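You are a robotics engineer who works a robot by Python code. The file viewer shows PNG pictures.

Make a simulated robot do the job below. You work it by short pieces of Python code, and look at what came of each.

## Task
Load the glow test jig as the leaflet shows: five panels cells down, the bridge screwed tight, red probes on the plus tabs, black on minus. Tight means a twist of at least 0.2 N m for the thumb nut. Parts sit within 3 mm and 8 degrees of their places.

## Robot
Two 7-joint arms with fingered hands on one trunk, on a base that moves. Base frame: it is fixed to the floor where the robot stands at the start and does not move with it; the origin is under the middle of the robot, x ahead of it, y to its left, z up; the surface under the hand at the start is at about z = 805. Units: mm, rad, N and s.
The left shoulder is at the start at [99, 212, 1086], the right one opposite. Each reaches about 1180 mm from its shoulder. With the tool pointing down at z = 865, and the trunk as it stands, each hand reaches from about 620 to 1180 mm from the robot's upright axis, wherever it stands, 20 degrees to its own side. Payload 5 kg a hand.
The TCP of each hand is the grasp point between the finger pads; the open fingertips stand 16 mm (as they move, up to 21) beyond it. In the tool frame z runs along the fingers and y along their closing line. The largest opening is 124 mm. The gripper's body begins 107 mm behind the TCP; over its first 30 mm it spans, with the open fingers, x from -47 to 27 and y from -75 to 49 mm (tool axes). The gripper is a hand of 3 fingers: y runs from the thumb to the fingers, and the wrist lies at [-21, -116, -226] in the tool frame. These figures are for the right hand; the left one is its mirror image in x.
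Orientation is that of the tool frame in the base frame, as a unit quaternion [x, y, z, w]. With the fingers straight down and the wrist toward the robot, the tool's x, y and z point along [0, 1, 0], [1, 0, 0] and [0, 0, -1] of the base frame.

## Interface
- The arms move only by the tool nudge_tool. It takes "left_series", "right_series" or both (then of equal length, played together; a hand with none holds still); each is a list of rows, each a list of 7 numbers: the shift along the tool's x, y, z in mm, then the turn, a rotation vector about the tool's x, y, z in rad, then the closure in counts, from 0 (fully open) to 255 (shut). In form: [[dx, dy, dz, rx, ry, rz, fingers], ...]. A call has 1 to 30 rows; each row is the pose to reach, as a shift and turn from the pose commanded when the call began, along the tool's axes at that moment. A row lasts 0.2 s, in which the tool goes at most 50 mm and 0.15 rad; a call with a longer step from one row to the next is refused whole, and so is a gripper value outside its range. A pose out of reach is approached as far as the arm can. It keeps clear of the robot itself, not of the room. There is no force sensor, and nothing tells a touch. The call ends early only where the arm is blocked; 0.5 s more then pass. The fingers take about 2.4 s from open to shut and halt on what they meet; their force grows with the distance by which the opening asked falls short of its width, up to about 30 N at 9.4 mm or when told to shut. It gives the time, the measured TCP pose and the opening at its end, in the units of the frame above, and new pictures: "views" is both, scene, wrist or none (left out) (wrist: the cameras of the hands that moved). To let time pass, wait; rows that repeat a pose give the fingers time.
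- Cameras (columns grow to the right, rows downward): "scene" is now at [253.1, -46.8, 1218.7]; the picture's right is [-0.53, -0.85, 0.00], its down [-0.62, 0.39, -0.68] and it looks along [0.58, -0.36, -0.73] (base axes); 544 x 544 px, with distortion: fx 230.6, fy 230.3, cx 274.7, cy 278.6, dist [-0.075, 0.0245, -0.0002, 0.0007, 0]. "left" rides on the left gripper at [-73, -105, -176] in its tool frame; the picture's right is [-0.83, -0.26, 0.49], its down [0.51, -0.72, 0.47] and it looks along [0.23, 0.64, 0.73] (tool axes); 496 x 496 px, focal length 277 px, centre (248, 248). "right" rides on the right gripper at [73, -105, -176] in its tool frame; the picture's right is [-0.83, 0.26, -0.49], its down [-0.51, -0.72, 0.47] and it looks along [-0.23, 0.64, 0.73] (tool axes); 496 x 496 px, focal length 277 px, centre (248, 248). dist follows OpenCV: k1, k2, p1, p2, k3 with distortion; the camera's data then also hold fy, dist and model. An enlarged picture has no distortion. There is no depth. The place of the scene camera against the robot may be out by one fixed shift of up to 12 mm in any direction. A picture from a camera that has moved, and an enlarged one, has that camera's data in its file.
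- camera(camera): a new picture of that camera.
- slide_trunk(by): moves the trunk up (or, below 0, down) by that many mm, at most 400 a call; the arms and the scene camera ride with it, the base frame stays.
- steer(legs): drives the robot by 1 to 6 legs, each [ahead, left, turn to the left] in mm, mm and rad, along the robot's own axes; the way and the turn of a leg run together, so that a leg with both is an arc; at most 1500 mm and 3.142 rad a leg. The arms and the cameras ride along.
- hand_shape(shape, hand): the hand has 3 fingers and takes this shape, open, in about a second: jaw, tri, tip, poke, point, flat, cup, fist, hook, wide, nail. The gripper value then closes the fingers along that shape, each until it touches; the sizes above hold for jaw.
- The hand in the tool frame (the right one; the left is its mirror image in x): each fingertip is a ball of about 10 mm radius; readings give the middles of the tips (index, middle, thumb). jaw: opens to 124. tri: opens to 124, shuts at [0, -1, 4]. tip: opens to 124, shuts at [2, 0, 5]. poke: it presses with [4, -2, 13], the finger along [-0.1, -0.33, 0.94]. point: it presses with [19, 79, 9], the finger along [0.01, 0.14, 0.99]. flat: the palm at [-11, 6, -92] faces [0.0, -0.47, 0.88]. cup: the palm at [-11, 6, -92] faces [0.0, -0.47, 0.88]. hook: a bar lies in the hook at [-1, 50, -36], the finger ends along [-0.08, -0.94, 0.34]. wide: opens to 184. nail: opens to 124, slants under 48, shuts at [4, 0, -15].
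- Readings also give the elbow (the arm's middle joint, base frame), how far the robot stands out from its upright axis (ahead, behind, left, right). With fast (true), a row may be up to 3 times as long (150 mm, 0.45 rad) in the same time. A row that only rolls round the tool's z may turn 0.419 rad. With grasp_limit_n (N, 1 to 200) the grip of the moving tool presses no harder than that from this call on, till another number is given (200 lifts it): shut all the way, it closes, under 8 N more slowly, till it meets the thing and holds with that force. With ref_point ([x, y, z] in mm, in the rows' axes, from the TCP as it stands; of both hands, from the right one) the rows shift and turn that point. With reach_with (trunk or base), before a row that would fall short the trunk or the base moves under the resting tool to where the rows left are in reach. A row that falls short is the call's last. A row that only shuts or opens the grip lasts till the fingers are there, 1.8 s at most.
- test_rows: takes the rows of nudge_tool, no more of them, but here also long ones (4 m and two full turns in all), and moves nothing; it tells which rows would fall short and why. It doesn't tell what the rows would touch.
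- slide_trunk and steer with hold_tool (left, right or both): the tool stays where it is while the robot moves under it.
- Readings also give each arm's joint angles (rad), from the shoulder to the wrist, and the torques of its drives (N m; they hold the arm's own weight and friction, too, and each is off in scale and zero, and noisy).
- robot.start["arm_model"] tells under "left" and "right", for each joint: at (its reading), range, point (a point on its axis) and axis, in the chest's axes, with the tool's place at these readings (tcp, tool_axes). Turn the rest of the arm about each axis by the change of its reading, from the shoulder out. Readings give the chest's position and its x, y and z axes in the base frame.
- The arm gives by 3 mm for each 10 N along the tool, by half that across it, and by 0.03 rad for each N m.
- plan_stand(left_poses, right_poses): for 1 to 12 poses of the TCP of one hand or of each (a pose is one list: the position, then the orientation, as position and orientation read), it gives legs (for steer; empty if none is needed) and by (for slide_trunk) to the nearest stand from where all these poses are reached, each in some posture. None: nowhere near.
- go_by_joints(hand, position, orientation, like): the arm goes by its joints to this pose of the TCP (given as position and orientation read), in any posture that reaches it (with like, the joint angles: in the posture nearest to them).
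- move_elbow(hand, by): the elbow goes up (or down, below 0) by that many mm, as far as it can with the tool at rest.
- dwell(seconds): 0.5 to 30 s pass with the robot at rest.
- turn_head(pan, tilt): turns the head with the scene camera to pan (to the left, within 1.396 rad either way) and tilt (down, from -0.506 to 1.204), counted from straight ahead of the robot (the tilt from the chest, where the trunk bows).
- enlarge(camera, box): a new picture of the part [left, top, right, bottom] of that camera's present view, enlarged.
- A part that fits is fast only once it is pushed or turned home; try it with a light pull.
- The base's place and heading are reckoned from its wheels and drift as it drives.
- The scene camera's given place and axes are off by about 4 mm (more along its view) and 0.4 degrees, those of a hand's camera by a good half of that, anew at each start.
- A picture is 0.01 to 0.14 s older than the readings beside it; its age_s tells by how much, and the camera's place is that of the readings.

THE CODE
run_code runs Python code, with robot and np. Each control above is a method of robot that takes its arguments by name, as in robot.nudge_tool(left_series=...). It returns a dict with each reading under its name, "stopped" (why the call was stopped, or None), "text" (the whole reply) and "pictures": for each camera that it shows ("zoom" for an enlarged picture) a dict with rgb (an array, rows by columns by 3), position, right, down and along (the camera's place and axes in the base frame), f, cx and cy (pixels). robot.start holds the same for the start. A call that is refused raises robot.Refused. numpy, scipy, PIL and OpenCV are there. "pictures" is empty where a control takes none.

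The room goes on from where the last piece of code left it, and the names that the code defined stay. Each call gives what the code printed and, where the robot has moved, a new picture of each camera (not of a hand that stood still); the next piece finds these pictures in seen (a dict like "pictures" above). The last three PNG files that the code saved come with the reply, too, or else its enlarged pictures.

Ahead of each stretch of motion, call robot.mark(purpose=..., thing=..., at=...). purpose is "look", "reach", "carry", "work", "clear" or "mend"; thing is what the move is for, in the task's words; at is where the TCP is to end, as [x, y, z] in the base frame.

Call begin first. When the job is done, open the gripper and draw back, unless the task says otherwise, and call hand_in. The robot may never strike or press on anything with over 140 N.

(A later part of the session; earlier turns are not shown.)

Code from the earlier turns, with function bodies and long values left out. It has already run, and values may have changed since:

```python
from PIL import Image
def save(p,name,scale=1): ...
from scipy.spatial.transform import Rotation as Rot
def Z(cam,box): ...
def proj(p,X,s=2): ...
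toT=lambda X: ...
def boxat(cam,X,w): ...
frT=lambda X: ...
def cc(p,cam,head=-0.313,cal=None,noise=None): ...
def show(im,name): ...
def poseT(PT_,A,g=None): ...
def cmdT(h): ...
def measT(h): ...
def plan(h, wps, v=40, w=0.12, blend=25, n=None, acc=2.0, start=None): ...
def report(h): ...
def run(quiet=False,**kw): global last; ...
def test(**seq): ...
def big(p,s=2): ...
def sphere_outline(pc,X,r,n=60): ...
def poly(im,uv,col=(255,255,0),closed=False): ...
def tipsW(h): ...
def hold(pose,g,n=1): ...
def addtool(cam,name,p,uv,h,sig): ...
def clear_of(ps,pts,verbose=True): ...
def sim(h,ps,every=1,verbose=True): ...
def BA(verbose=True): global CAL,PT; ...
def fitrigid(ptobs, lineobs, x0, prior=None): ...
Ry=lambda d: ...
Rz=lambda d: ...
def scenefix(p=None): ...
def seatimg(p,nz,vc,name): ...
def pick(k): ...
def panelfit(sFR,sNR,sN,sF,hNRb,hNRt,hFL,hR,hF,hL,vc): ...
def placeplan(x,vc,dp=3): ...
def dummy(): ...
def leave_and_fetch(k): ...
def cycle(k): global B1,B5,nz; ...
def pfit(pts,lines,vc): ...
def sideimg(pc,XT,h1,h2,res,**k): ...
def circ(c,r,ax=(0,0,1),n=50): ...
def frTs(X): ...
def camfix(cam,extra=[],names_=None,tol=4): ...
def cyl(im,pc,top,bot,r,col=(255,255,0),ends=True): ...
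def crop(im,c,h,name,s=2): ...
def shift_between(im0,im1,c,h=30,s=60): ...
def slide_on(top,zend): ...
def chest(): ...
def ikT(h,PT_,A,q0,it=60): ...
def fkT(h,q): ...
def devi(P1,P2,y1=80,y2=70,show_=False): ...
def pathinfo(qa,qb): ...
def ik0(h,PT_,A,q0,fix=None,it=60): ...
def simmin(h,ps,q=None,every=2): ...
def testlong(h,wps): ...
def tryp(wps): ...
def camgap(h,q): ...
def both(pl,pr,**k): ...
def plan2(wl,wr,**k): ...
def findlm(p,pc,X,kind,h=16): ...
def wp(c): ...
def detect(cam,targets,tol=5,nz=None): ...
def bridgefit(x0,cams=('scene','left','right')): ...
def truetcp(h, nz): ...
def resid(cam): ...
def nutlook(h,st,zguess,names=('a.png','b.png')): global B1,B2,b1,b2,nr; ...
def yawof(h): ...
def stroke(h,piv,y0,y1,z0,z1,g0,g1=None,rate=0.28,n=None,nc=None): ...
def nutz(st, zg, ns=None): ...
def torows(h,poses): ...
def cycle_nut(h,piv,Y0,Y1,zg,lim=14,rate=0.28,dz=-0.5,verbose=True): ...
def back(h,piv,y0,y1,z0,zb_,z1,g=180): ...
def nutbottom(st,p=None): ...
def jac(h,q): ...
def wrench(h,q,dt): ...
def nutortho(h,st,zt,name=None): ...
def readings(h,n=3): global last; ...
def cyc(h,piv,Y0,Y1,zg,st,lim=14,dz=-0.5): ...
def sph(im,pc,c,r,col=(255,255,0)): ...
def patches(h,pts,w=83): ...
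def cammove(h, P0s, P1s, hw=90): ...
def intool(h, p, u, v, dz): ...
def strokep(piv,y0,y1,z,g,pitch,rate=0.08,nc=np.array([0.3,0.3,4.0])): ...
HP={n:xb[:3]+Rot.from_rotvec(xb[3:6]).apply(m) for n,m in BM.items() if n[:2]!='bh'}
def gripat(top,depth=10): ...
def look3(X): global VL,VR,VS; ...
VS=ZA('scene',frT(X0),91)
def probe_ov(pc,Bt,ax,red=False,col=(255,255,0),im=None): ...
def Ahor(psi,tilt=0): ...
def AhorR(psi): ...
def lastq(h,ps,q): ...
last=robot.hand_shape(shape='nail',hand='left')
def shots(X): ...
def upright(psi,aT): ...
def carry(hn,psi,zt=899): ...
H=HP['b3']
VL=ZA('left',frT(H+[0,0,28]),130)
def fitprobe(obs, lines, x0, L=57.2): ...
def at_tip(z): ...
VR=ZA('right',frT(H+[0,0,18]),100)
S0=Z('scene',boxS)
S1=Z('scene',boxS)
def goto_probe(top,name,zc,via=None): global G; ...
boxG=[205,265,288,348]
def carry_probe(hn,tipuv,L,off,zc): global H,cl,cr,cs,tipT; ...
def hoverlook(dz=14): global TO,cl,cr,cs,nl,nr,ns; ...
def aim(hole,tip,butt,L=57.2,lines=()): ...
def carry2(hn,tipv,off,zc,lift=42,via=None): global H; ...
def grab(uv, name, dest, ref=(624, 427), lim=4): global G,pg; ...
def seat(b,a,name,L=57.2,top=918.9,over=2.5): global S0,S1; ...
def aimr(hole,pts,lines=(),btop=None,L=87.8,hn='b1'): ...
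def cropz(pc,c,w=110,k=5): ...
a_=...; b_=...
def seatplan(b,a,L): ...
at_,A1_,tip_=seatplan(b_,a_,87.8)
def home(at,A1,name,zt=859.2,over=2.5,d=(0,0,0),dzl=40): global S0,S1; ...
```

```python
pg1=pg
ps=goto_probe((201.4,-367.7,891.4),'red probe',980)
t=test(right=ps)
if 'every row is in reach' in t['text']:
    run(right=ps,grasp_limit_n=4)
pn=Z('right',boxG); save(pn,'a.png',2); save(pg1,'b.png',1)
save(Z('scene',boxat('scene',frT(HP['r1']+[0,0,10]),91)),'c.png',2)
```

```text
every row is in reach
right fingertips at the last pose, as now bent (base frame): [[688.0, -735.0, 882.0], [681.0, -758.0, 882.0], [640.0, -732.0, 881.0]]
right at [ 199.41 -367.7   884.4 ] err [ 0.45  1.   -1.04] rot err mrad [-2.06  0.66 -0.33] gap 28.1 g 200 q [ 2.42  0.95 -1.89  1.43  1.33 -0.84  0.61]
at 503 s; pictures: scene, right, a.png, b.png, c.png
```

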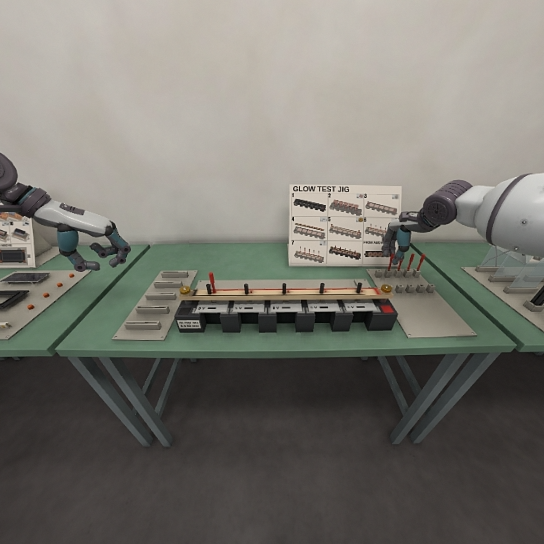

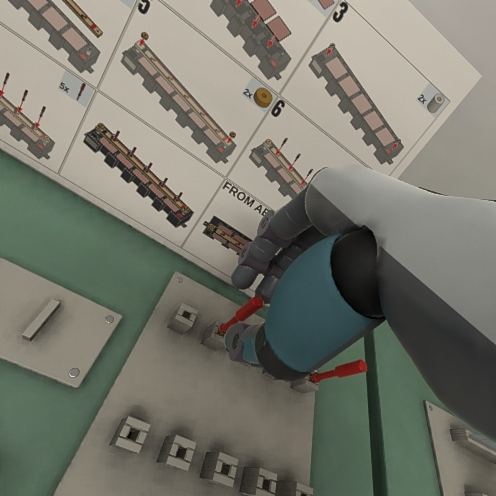

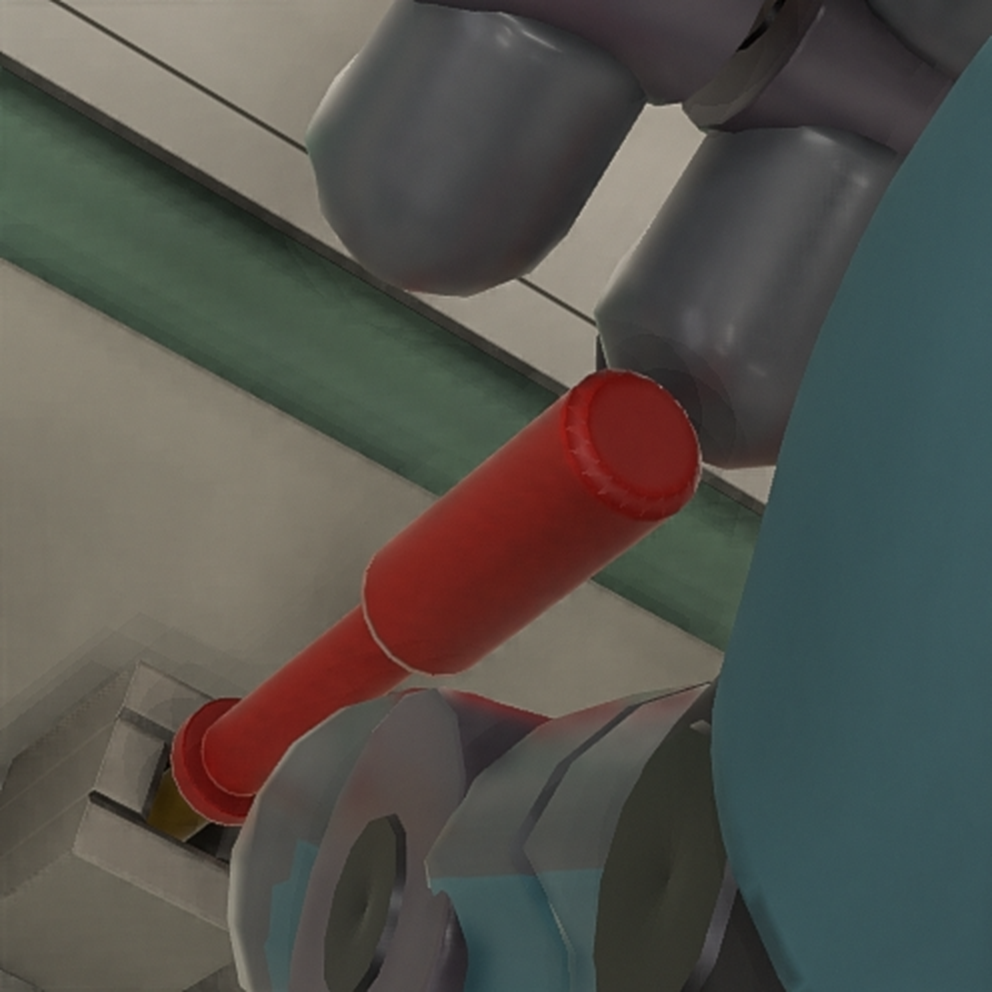

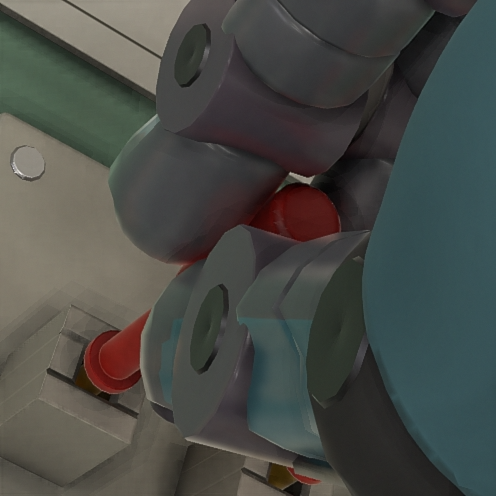

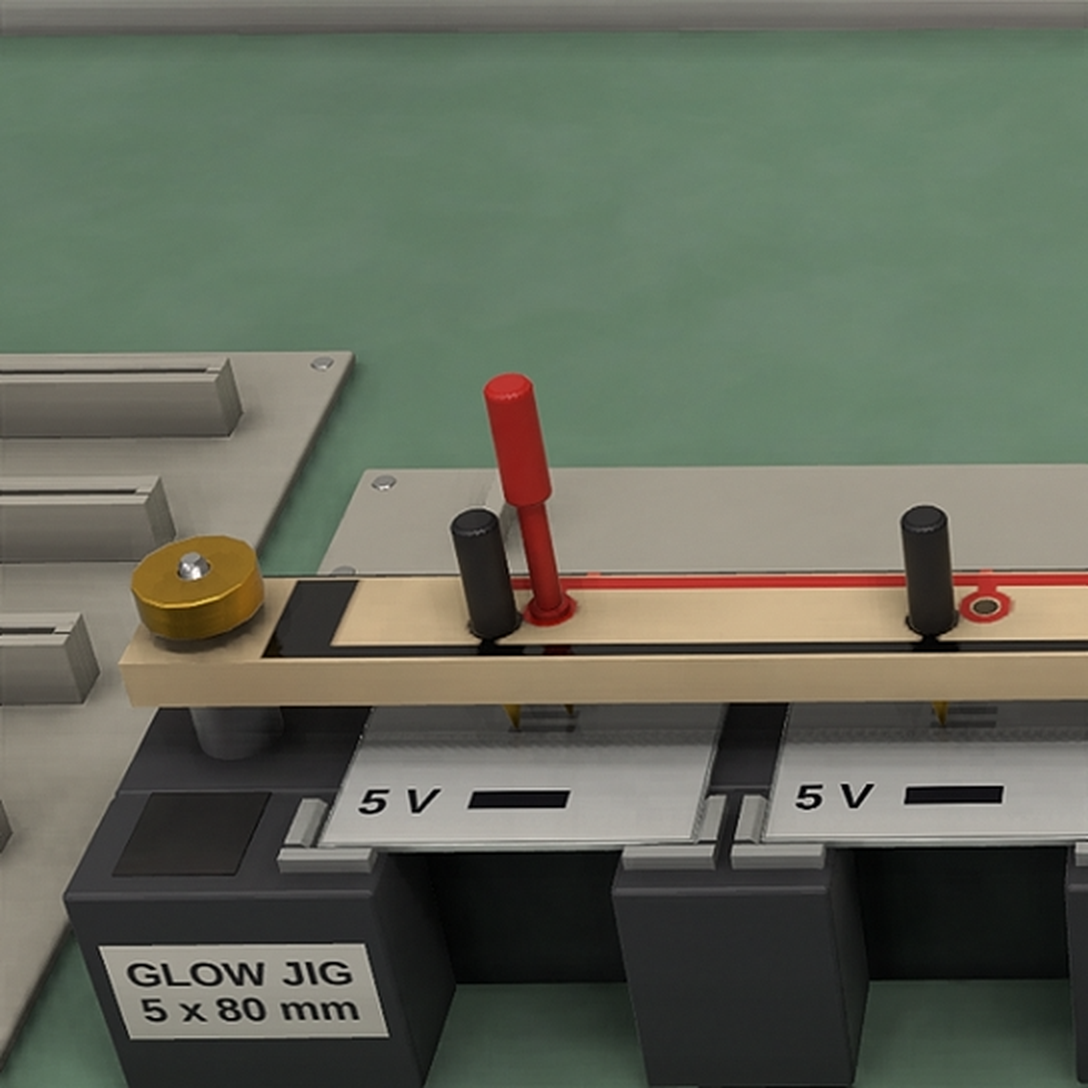

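```python
ok=grab((640,436),'red probe',HP['r2']+[0,0,54],lim=3)
print(ok)
save(pg,'a.png',2)
ft=np.array(last['right_fingertips'])
if -15<ft[2,1]<-9.5 and ft[:2,1].mean()<11:
    ps=carry2('r2',[1.5,0.5,-83],(-0.5,1.7,-0.3),997,lift=44)
    t=test(right=ps)
    if 'every row is in reach' in t['text']:
        run(right=ps,grasp_limit_n=3); print(last['right_fingertips'])
        hoverlook(dz=36)
```

```text
correction [-0.   -1.22  0.  ]
[[11.7, 5.4, 5.5], [-12.7, 5.0, 5.4], [1.2, -13.6, 3.8]] 504.6
True
every row is in reach
right fingertips at the last pose, as now bent (base frame): [[622.0, -236.0, 976.0], [613.0, -260.0, 975.0], [601.0, -241.0, 976.0]]
right at [  1.37  87.7  979.2 ] err [-0.13  1.22 -0.98] rot err mrad [-2.06  0.66 -0.33] gap 0.0 g 255 q [ 2.62  0.46 -1.8   1.95  1.19 -1.34  1.56]
[[11.7, 5.4, 5.5], [-12.7, 5.0, 5.4], [1.2, -13.6, 3.8]]
scene 6 lm; nz [-0.09  0.08 -0.13 -0.31 -0.46 -0.05] max res 0.8
right 8 lm; nz [-0.27 -0.85 -0.58 -0.88 -0.09  0.42] max res 1.7
left 8 lm; nz [-0.04  1.69 -0.28 -0.15 -0.3  -1.27] max res 3.4
true-cmd [-0.16  1.96 -0.37]
at 509 s; pictures: scene, right, a.png, b.png, c.png
```

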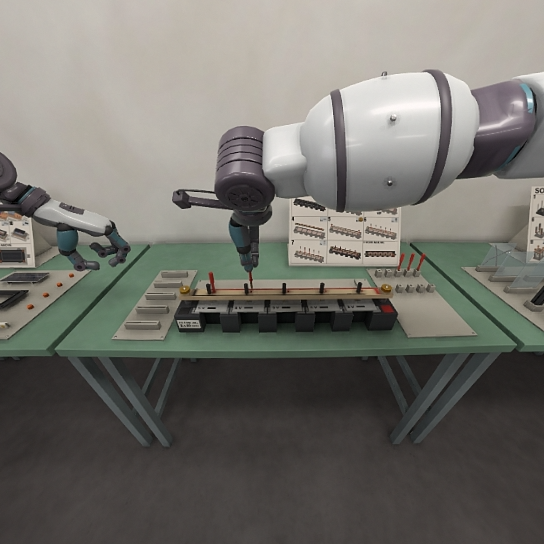

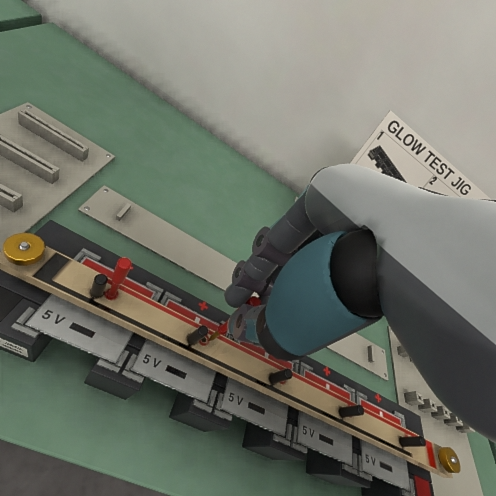

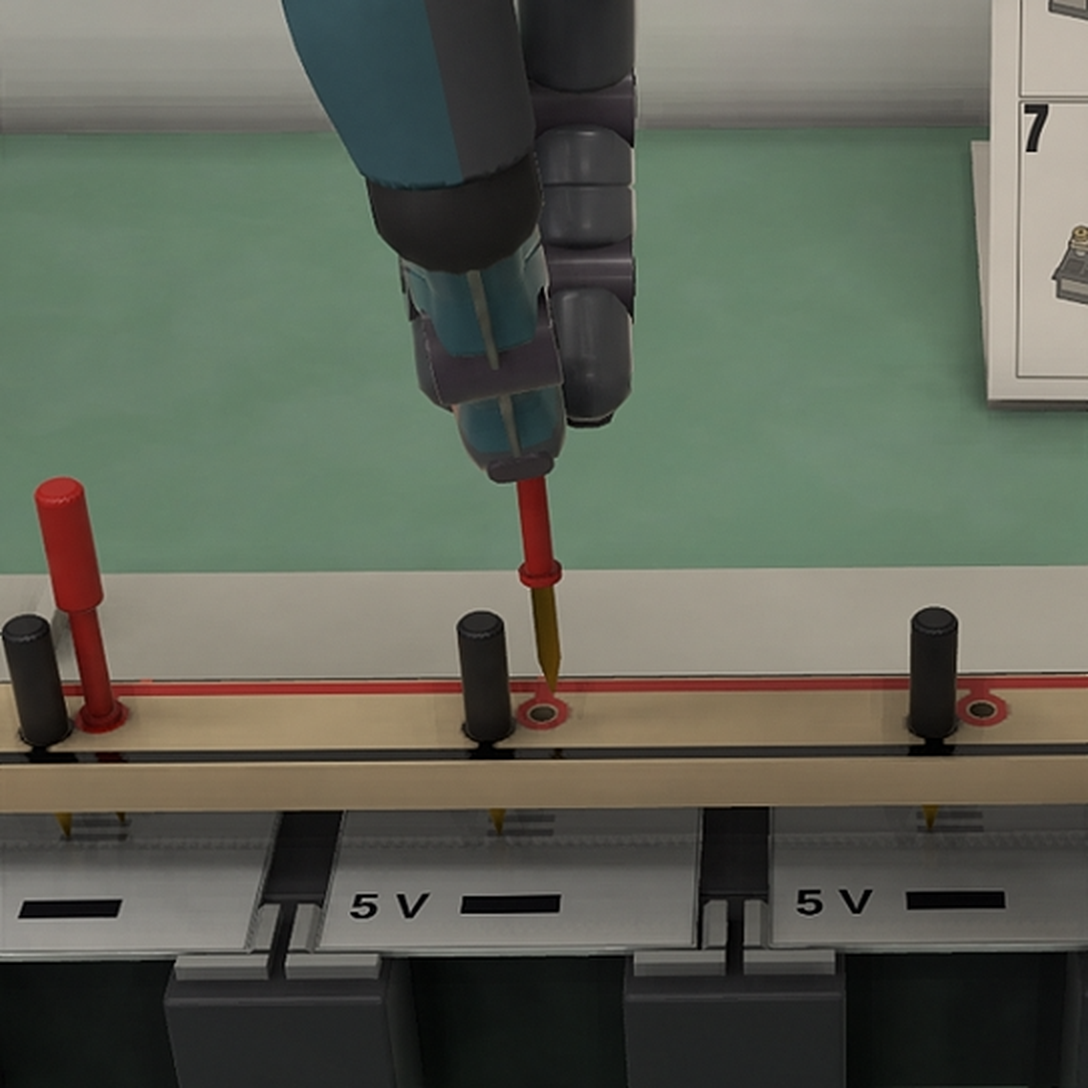

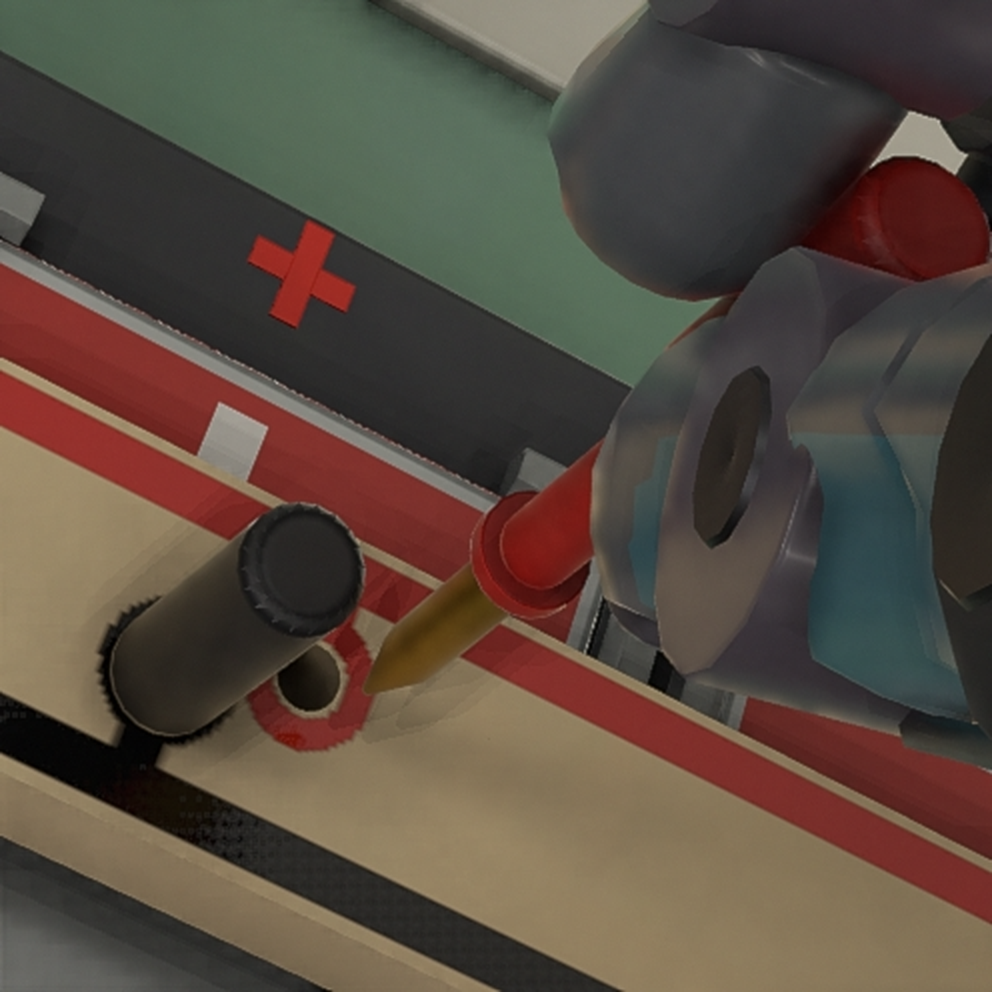

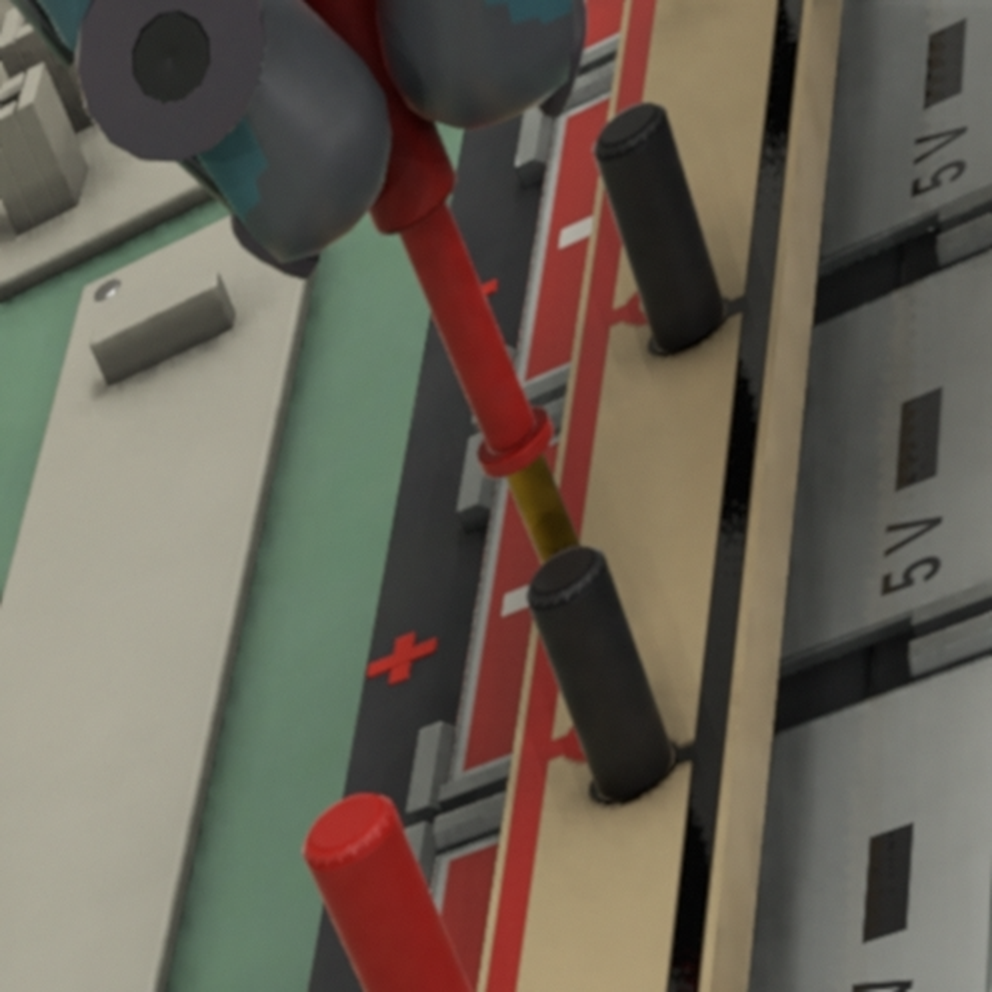

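```python
b_,a_=aimr(dict(s=(542,713),r=(308,678)),[('s',553,692,87.8),('r',368,690,87.8),('s',541,573,57.1),('r',531,554,57.1),('l',515,442,57.1),('r',930,217,0)],lines=[('s',532,490),('l',425,222),('l',555,540)],btop=dict(l=(566,573),r=(307,562),s=(481,623)),hn='b2')
```

```text
black top shift l [-3.6 -3.9]
black top shift r [5.9 2.9]
black top shift s [ 1.  -1.2]
shifts {'s': array([2.7, 0.8]), 'r': array([ 5. , -0.7]), 'l': array([-3.6, -3.9])}
butt [  4.18  88.42 985.91] tip [  0.41  85.78 898.23] lean deg [-2.47 -1.73] res [-0.3 -0.4 -0.8  1.4 -1.1 -2.8  2.  -2.   0.8  0.8 -0.6  1.7 -0.5 -2.4  1.8]
tip - hole [-2.09 -2.9   7.35]
butt in tool [-0.02  3.21 -5.92] axis in tool [-0.03 -0.1   0.99]
at 509 s; pictures: none, as the robot has not moved
```

```python
def seatr(b,a,name='red probe',L=87.8,zt=858.9,over=2.5,lim=3):
    global S0,S1
    at,A1,tip=seatplan(b,a,L)
    robot.mark(purpose='carry',thing=name,at=list(frT(at(zt))))
    ps=plan('right',[poseT(at(min(tip[2],H[2]+3)),A1,255)+(3,),poseT(at(H[2]-5),A1,255)+(4,),poseT(at(zt+5),A1,255)+(6,),poseT(at(zt),A1,255)+(3,)],acc=1.5,w=0.035)
    if not run(right=ps,grasp_limit_n=lim): return
    print(last['right_fingertips']);nr=camfix('right');e0=truetcp('right',nr)-cmdT('right')[0]-TO;print('give at the push',e0.round(2))
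    bx=boxat('scene',frT(H+[0,0,-20]),91);S0=Z('scene',bx)
    robot.mark(purpose='work',thing=name,at=list(frT(at(zt+over+2.5))))
    run(right=plan('right',[poseT(at(zt+over+2.5),A1,255)],v=3,acc=1),grasp_limit_n=lim,quiet=True)
    nr=camfix('right');e1=truetcp('right',nr)-cmdT('right')[0]-TO;print('give at the pull',e1.round(2),last['right_fingertips'])
    S1=Z('scene',bx);c=proj(cc(S0,'scene'),frT(H+[0,0,-25]),1).astype(int)
    show(np.array(Image.fromarray(np.hstack([S['rgb'][c[1]-180:c[1]+30,c[0]-50:c[0]+70] for S in(S0,S1)])).resize((1200,1050),Image.LANCZOS)),'a.png')
    look3(H+[0,0,22]);save(VR,'b.png',2)
seatr(b_,a_)
```

```text
right at [ -1.63  87.58 942.2 ] err [-1.72  0.67  1.35] rot err mrad [-3.6 -2.1 -0. ] gap 0.0 g 255 q [ 2.58  0.47 -1.84  2.    1.07 -1.31  1.65]
[[11.7, 5.4, 5.5], [-13.0, 4.3, 4.9], [1.7, -11.9, 3.7]]
right 8 lm; nz [ 0.12 -0.62 -0.77 -0.16 -0.15 -1.63] max res 1.5
give at the push [-1.69 -0.97  2.64]
right 8 lm; nz [-0.3   0.43  0.59 -1.32 -0.96 -0.7 ] max res 1.6
give at the pull [-0.36 -1.76 -1.96] [[11.7, 5.4, 5.5], [-13.0, 4.3, 4.9], [1.7, -11.9, 3.7]]
at 512 s; pictures: scene, right, a.png, b.png
```

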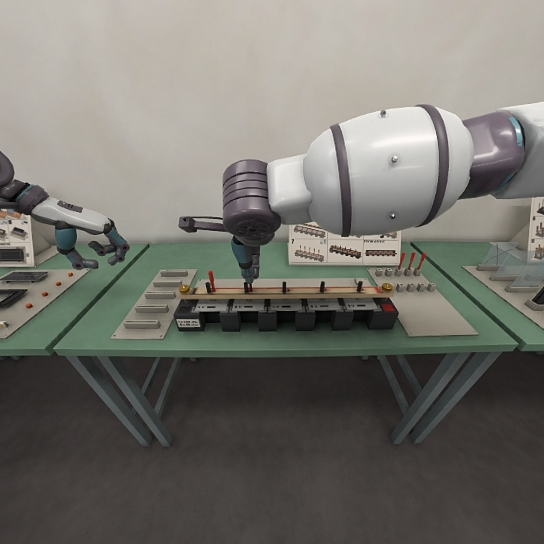

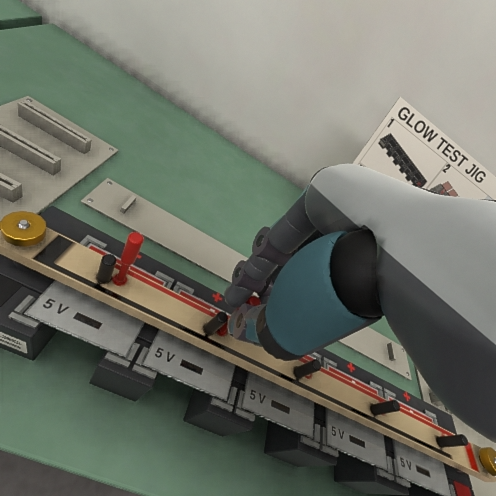

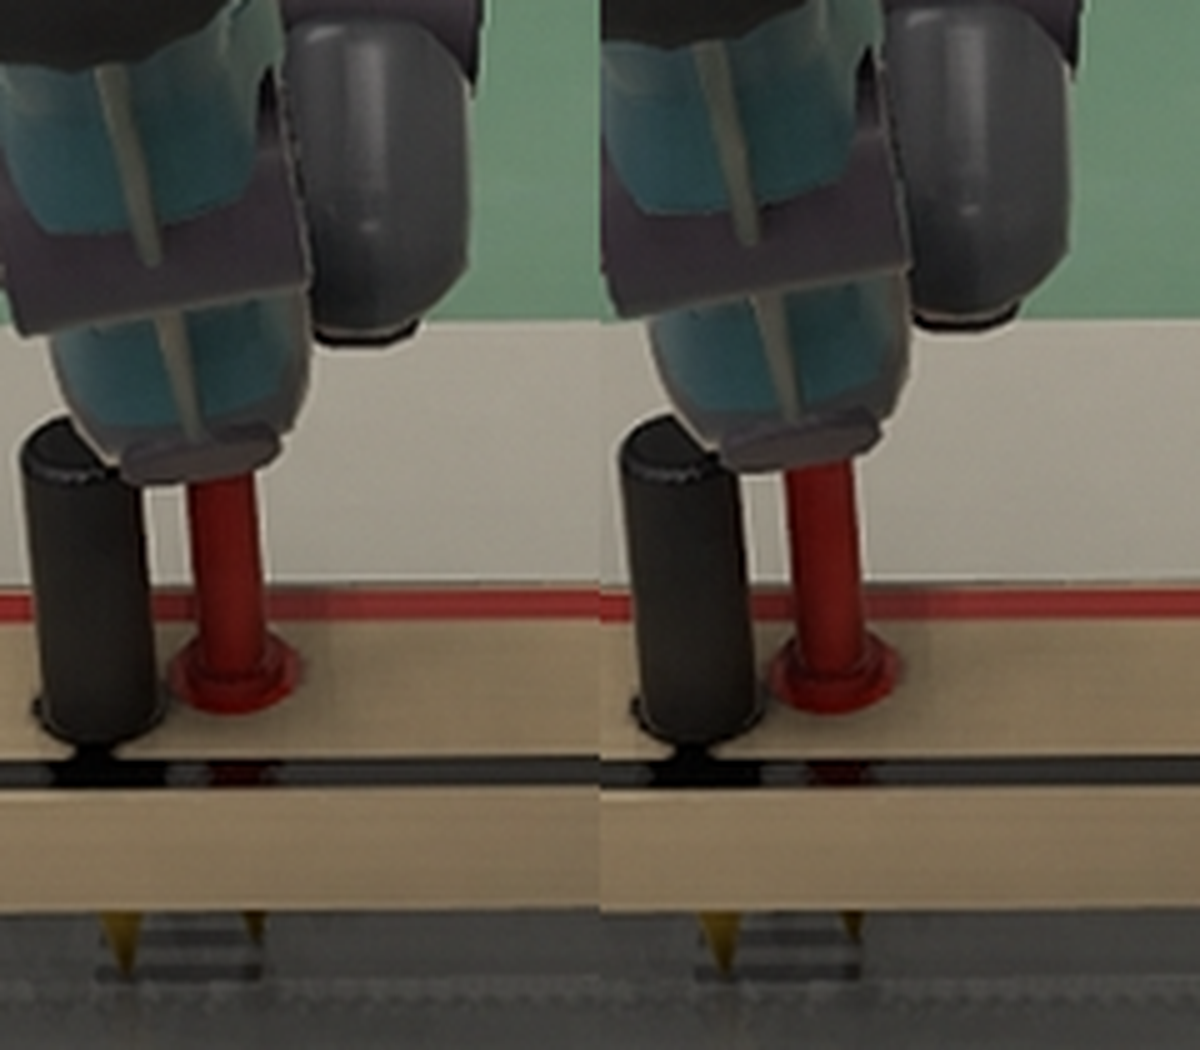

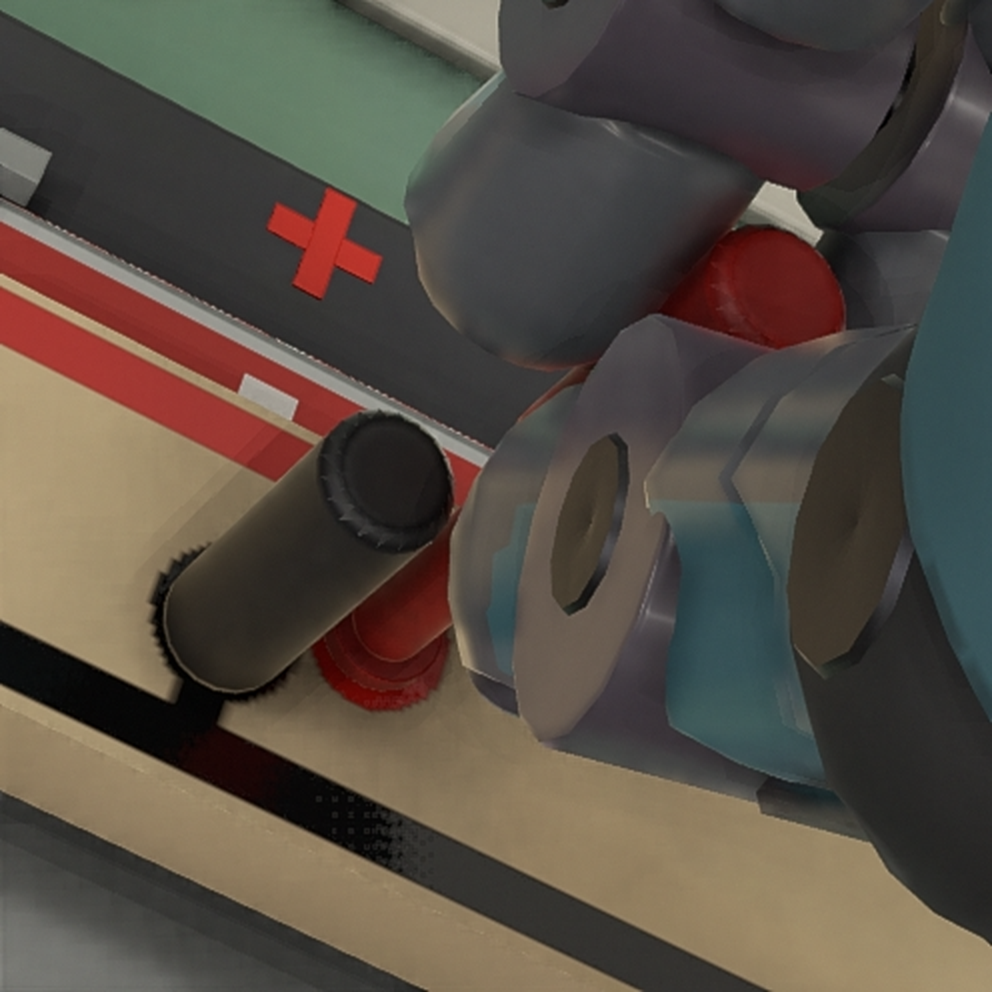

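```python
Sr2=S1
ps=goto_probe((201.5,-402.7,891.4),'red probe',980)
t=test(right=ps)
if 'every row is in reach' in t['text']:
    run(right=ps,grasp_limit_n=3)
pn=Z('right',boxG); save(pn,'a.png',2)
```

```text
every row is in reach
right fingertips at the last pose, as now bent (base frame): [[678.0, -768.0, 882.0], [671.0, -791.0, 882.0], [629.0, -766.0, 880.0]]
right at [ 198.18 -402.4   885.6 ] err [-0.88  1.3   0.16] rot err mrad [1.83 2.69 2.59] gap 25.2 g 200 q [ 2.45  0.98 -1.91  1.4   1.4  -0.82  0.53]
at 518 s; pictures: scene, right, a.png
```

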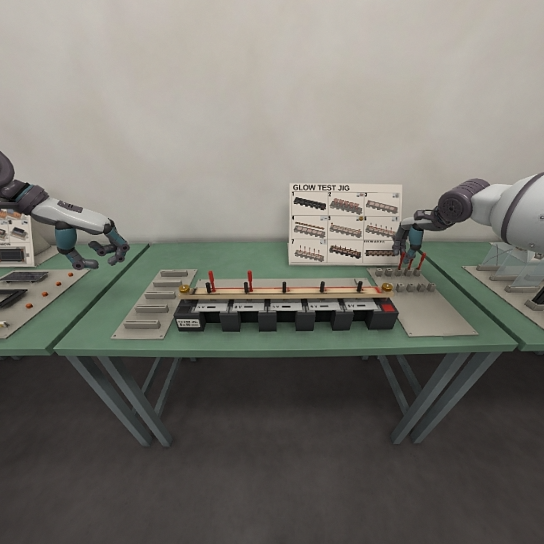

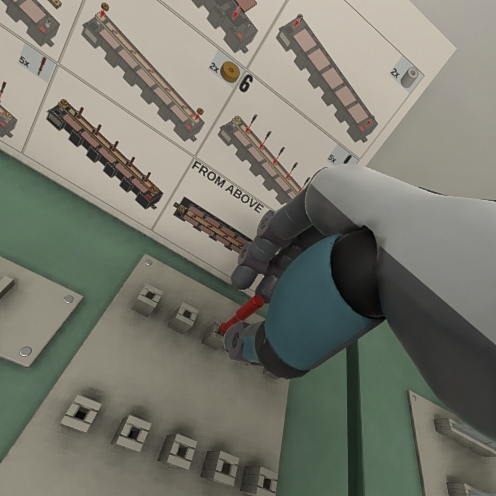

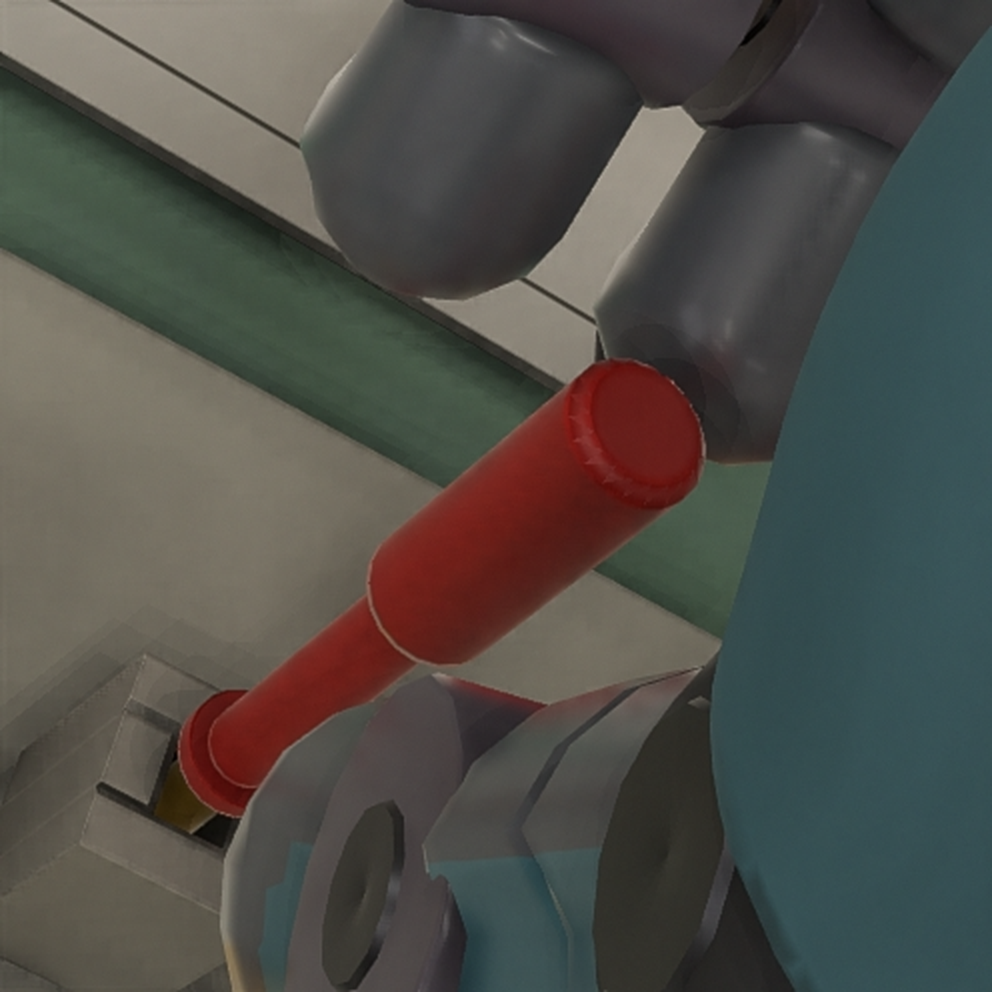

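```python
def takered(uv,hn,tipv=[0.3,-1,-83]):
    ok=grab(uv,'red probe',HP[hn]+[0,0,54],lim=3)
    save(pg,'a.png',2)
    ft=np.array(last['right_fingertips'])
    if -15.5<ft[2,1]<-9.5 and ft[:2,1].mean()<11:
        ps=carry2(hn,tipv,(-0.5,1.7,-0.3),997,lift=44)
        t=test(right=ps)
        if 'every row is in reach' in t['text']:
            run(right=ps,grasp_limit_n=3); print(last['right_fingertips'])
            hoverlook(dz=36)
takered((644,425),'r3')
```

```text
correction [ 0.83 -1.26  0.  ]
[[11.3, 10.1, 5.4], [-13.4, 8.7, 3.5], [-0.3, -9.6, 3.7]] 519.9
every row is in reach
right fingertips at the last pose, as now bent (base frame): [[599.0, -327.0, 976.0], [590.0, -350.0, 977.0], [576.0, -332.0, 976.0]]
right at [  1.43  -6.2  980.1 ] err [-1.17  0.83 -0.07] rot err mrad [ 0.73  1.09 -0.24] gap 0.1 g 255 q [ 2.63  0.66 -1.83  2.04  1.17 -1.29  1.46]
[[11.3, 10.1, 5.4], [-13.4, 8.7, 3.5], [-0.1, -10.2, 3.2]]
scene 6 lm; nz [-0.02  0.08 -0.19 -0.36 -0.4  -0.02] max res 1.4
right 8 lm; nz [ 0.78 -1.   -0.09  0.32  0.25 -0.16] max res 2.1
left 8 lm; nz [-0.06  1.61 -0.27 -0.08 -0.38 -1.16] max res 3.2
true-cmd [-0.29  0.69  0.95]
at 524 s; pictures: scene, right, a.png, b.png, c.png
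```

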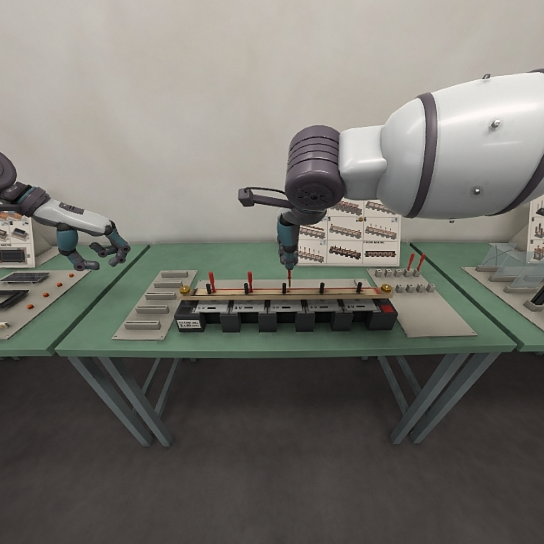

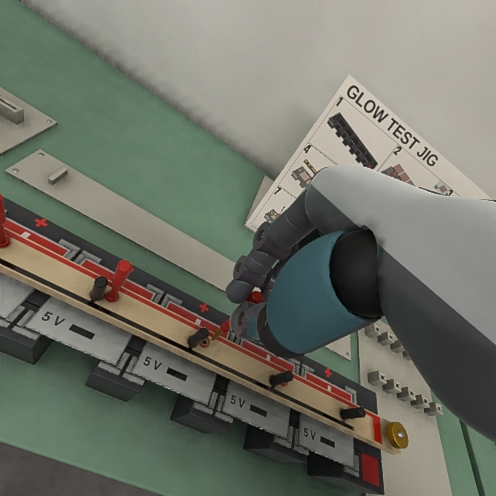

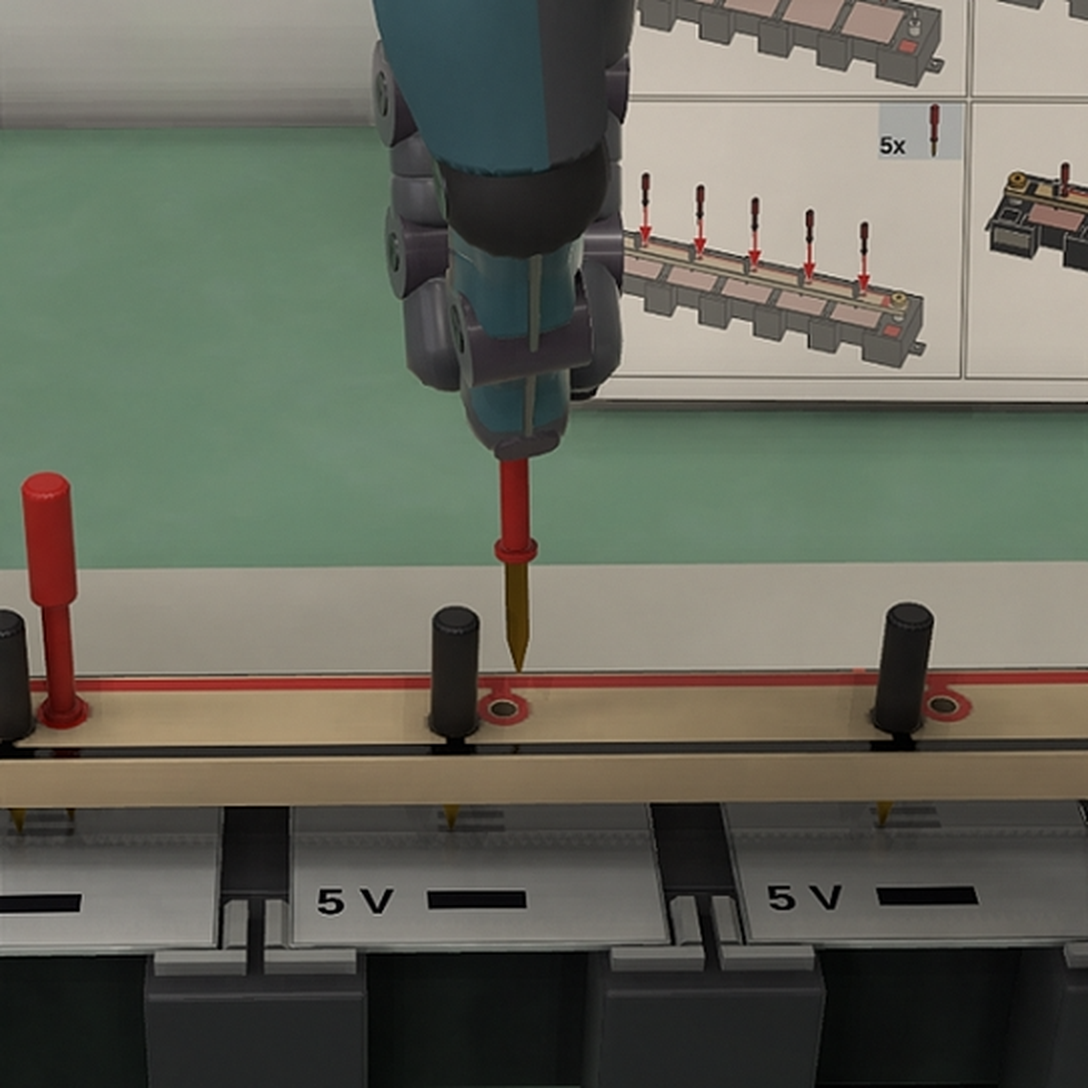

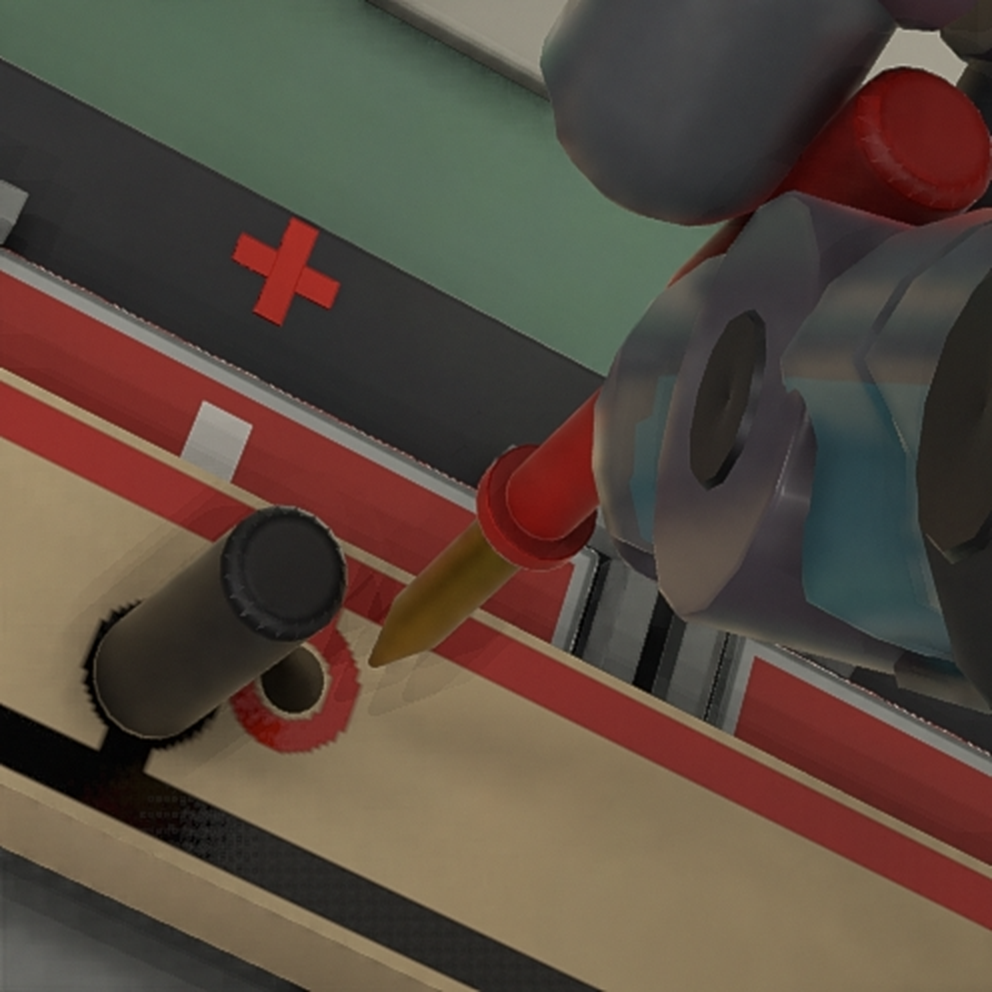

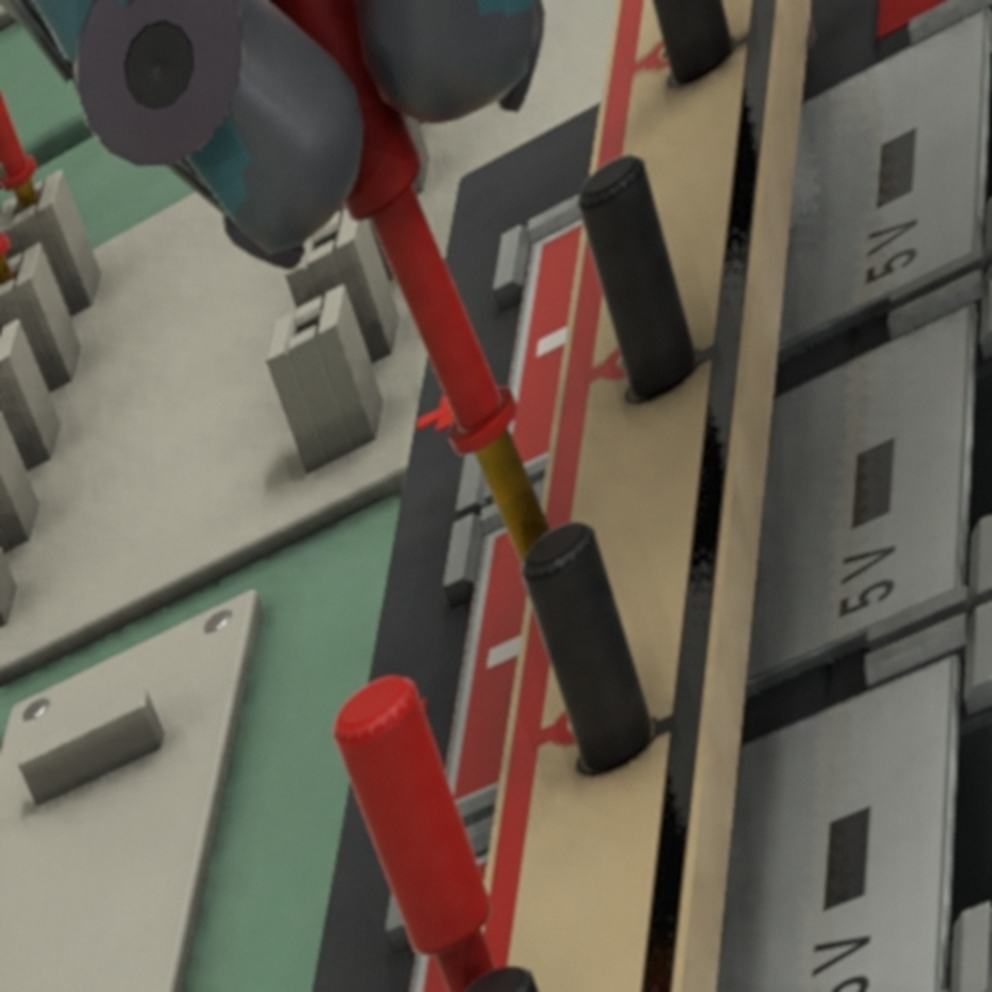

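```python
b_,a_=aimr(dict(s=(503,709),r=(292,679)),[('s',519,671,87.8),('r',374,664,87.8),('s',516,550,57.1),('r',537,508,57.1),('l',482,420,57.1),('r',932,130,0)],lines=[('s',514,470),('l',392,208),('l',530,530)],btop=dict(l=(560,547),r=(289,567),s=(456,618)),hn='b3')
```

```text
black top shift l [-4.8 -4.4]
black top shift r [6.7 2. ]
black top shift s [ 2.  -0.6]
shifts {'s': array([2.5, 0.7]), 'r': array([4.9, 0.8]), 'l': array([-4.8, -4.4])}
butt [  9.37  -5.36 988.18] tip [  2.12  -9.41 900.78] lean deg [-4.75 -2.65] res [-0.1  1.9 -0.4 -0.3  0.1 -2.1  2.4 -2.9  4.   2.8 -0.2 -0.5  0.4  2.4  1.6]
tip - hole [-0.29 -3.08  9.9 ]
butt in tool [ 0.98  7.47 -6.62] axis in tool [-0.05 -0.14  0.99]
at 524 s; pictures: none, as the robot has not moved
```

```python
seatr(b_,a_)
```

```text
right at [ -4.19  -5.68 940.8 ] err [-0.44  1.97  2.71] rot err mrad [0.37 0.56 0.32] gap 0.3 g 255 q [ 2.59  0.69 -1.88  2.12  0.99 -1.25  1.6 ]
[[11.3, 10.1, 5.4], [-13.2, 7.5, 4.2], [-0.2, -8.4, 2.8]]
right 8 lm; nz [ 0.39 -0.24 -1.02  0.3  -1.41  0.98] max res 2.2
give at the push [-0.68  1.58  2.6 ]
right 8 lm; nz [ 0.18 -0.11 -0.24  0.62 -1.79  1.76] max res 2.1
give at the pull [ 0.32  0.68 -1.9 ] [[11.3, 10.1, 5.4], [-13.0, 8.8, 3.9], [-0.2, -8.4, 2.8]]
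at 528 s; pictures: scene, right, a.png, b.png
```

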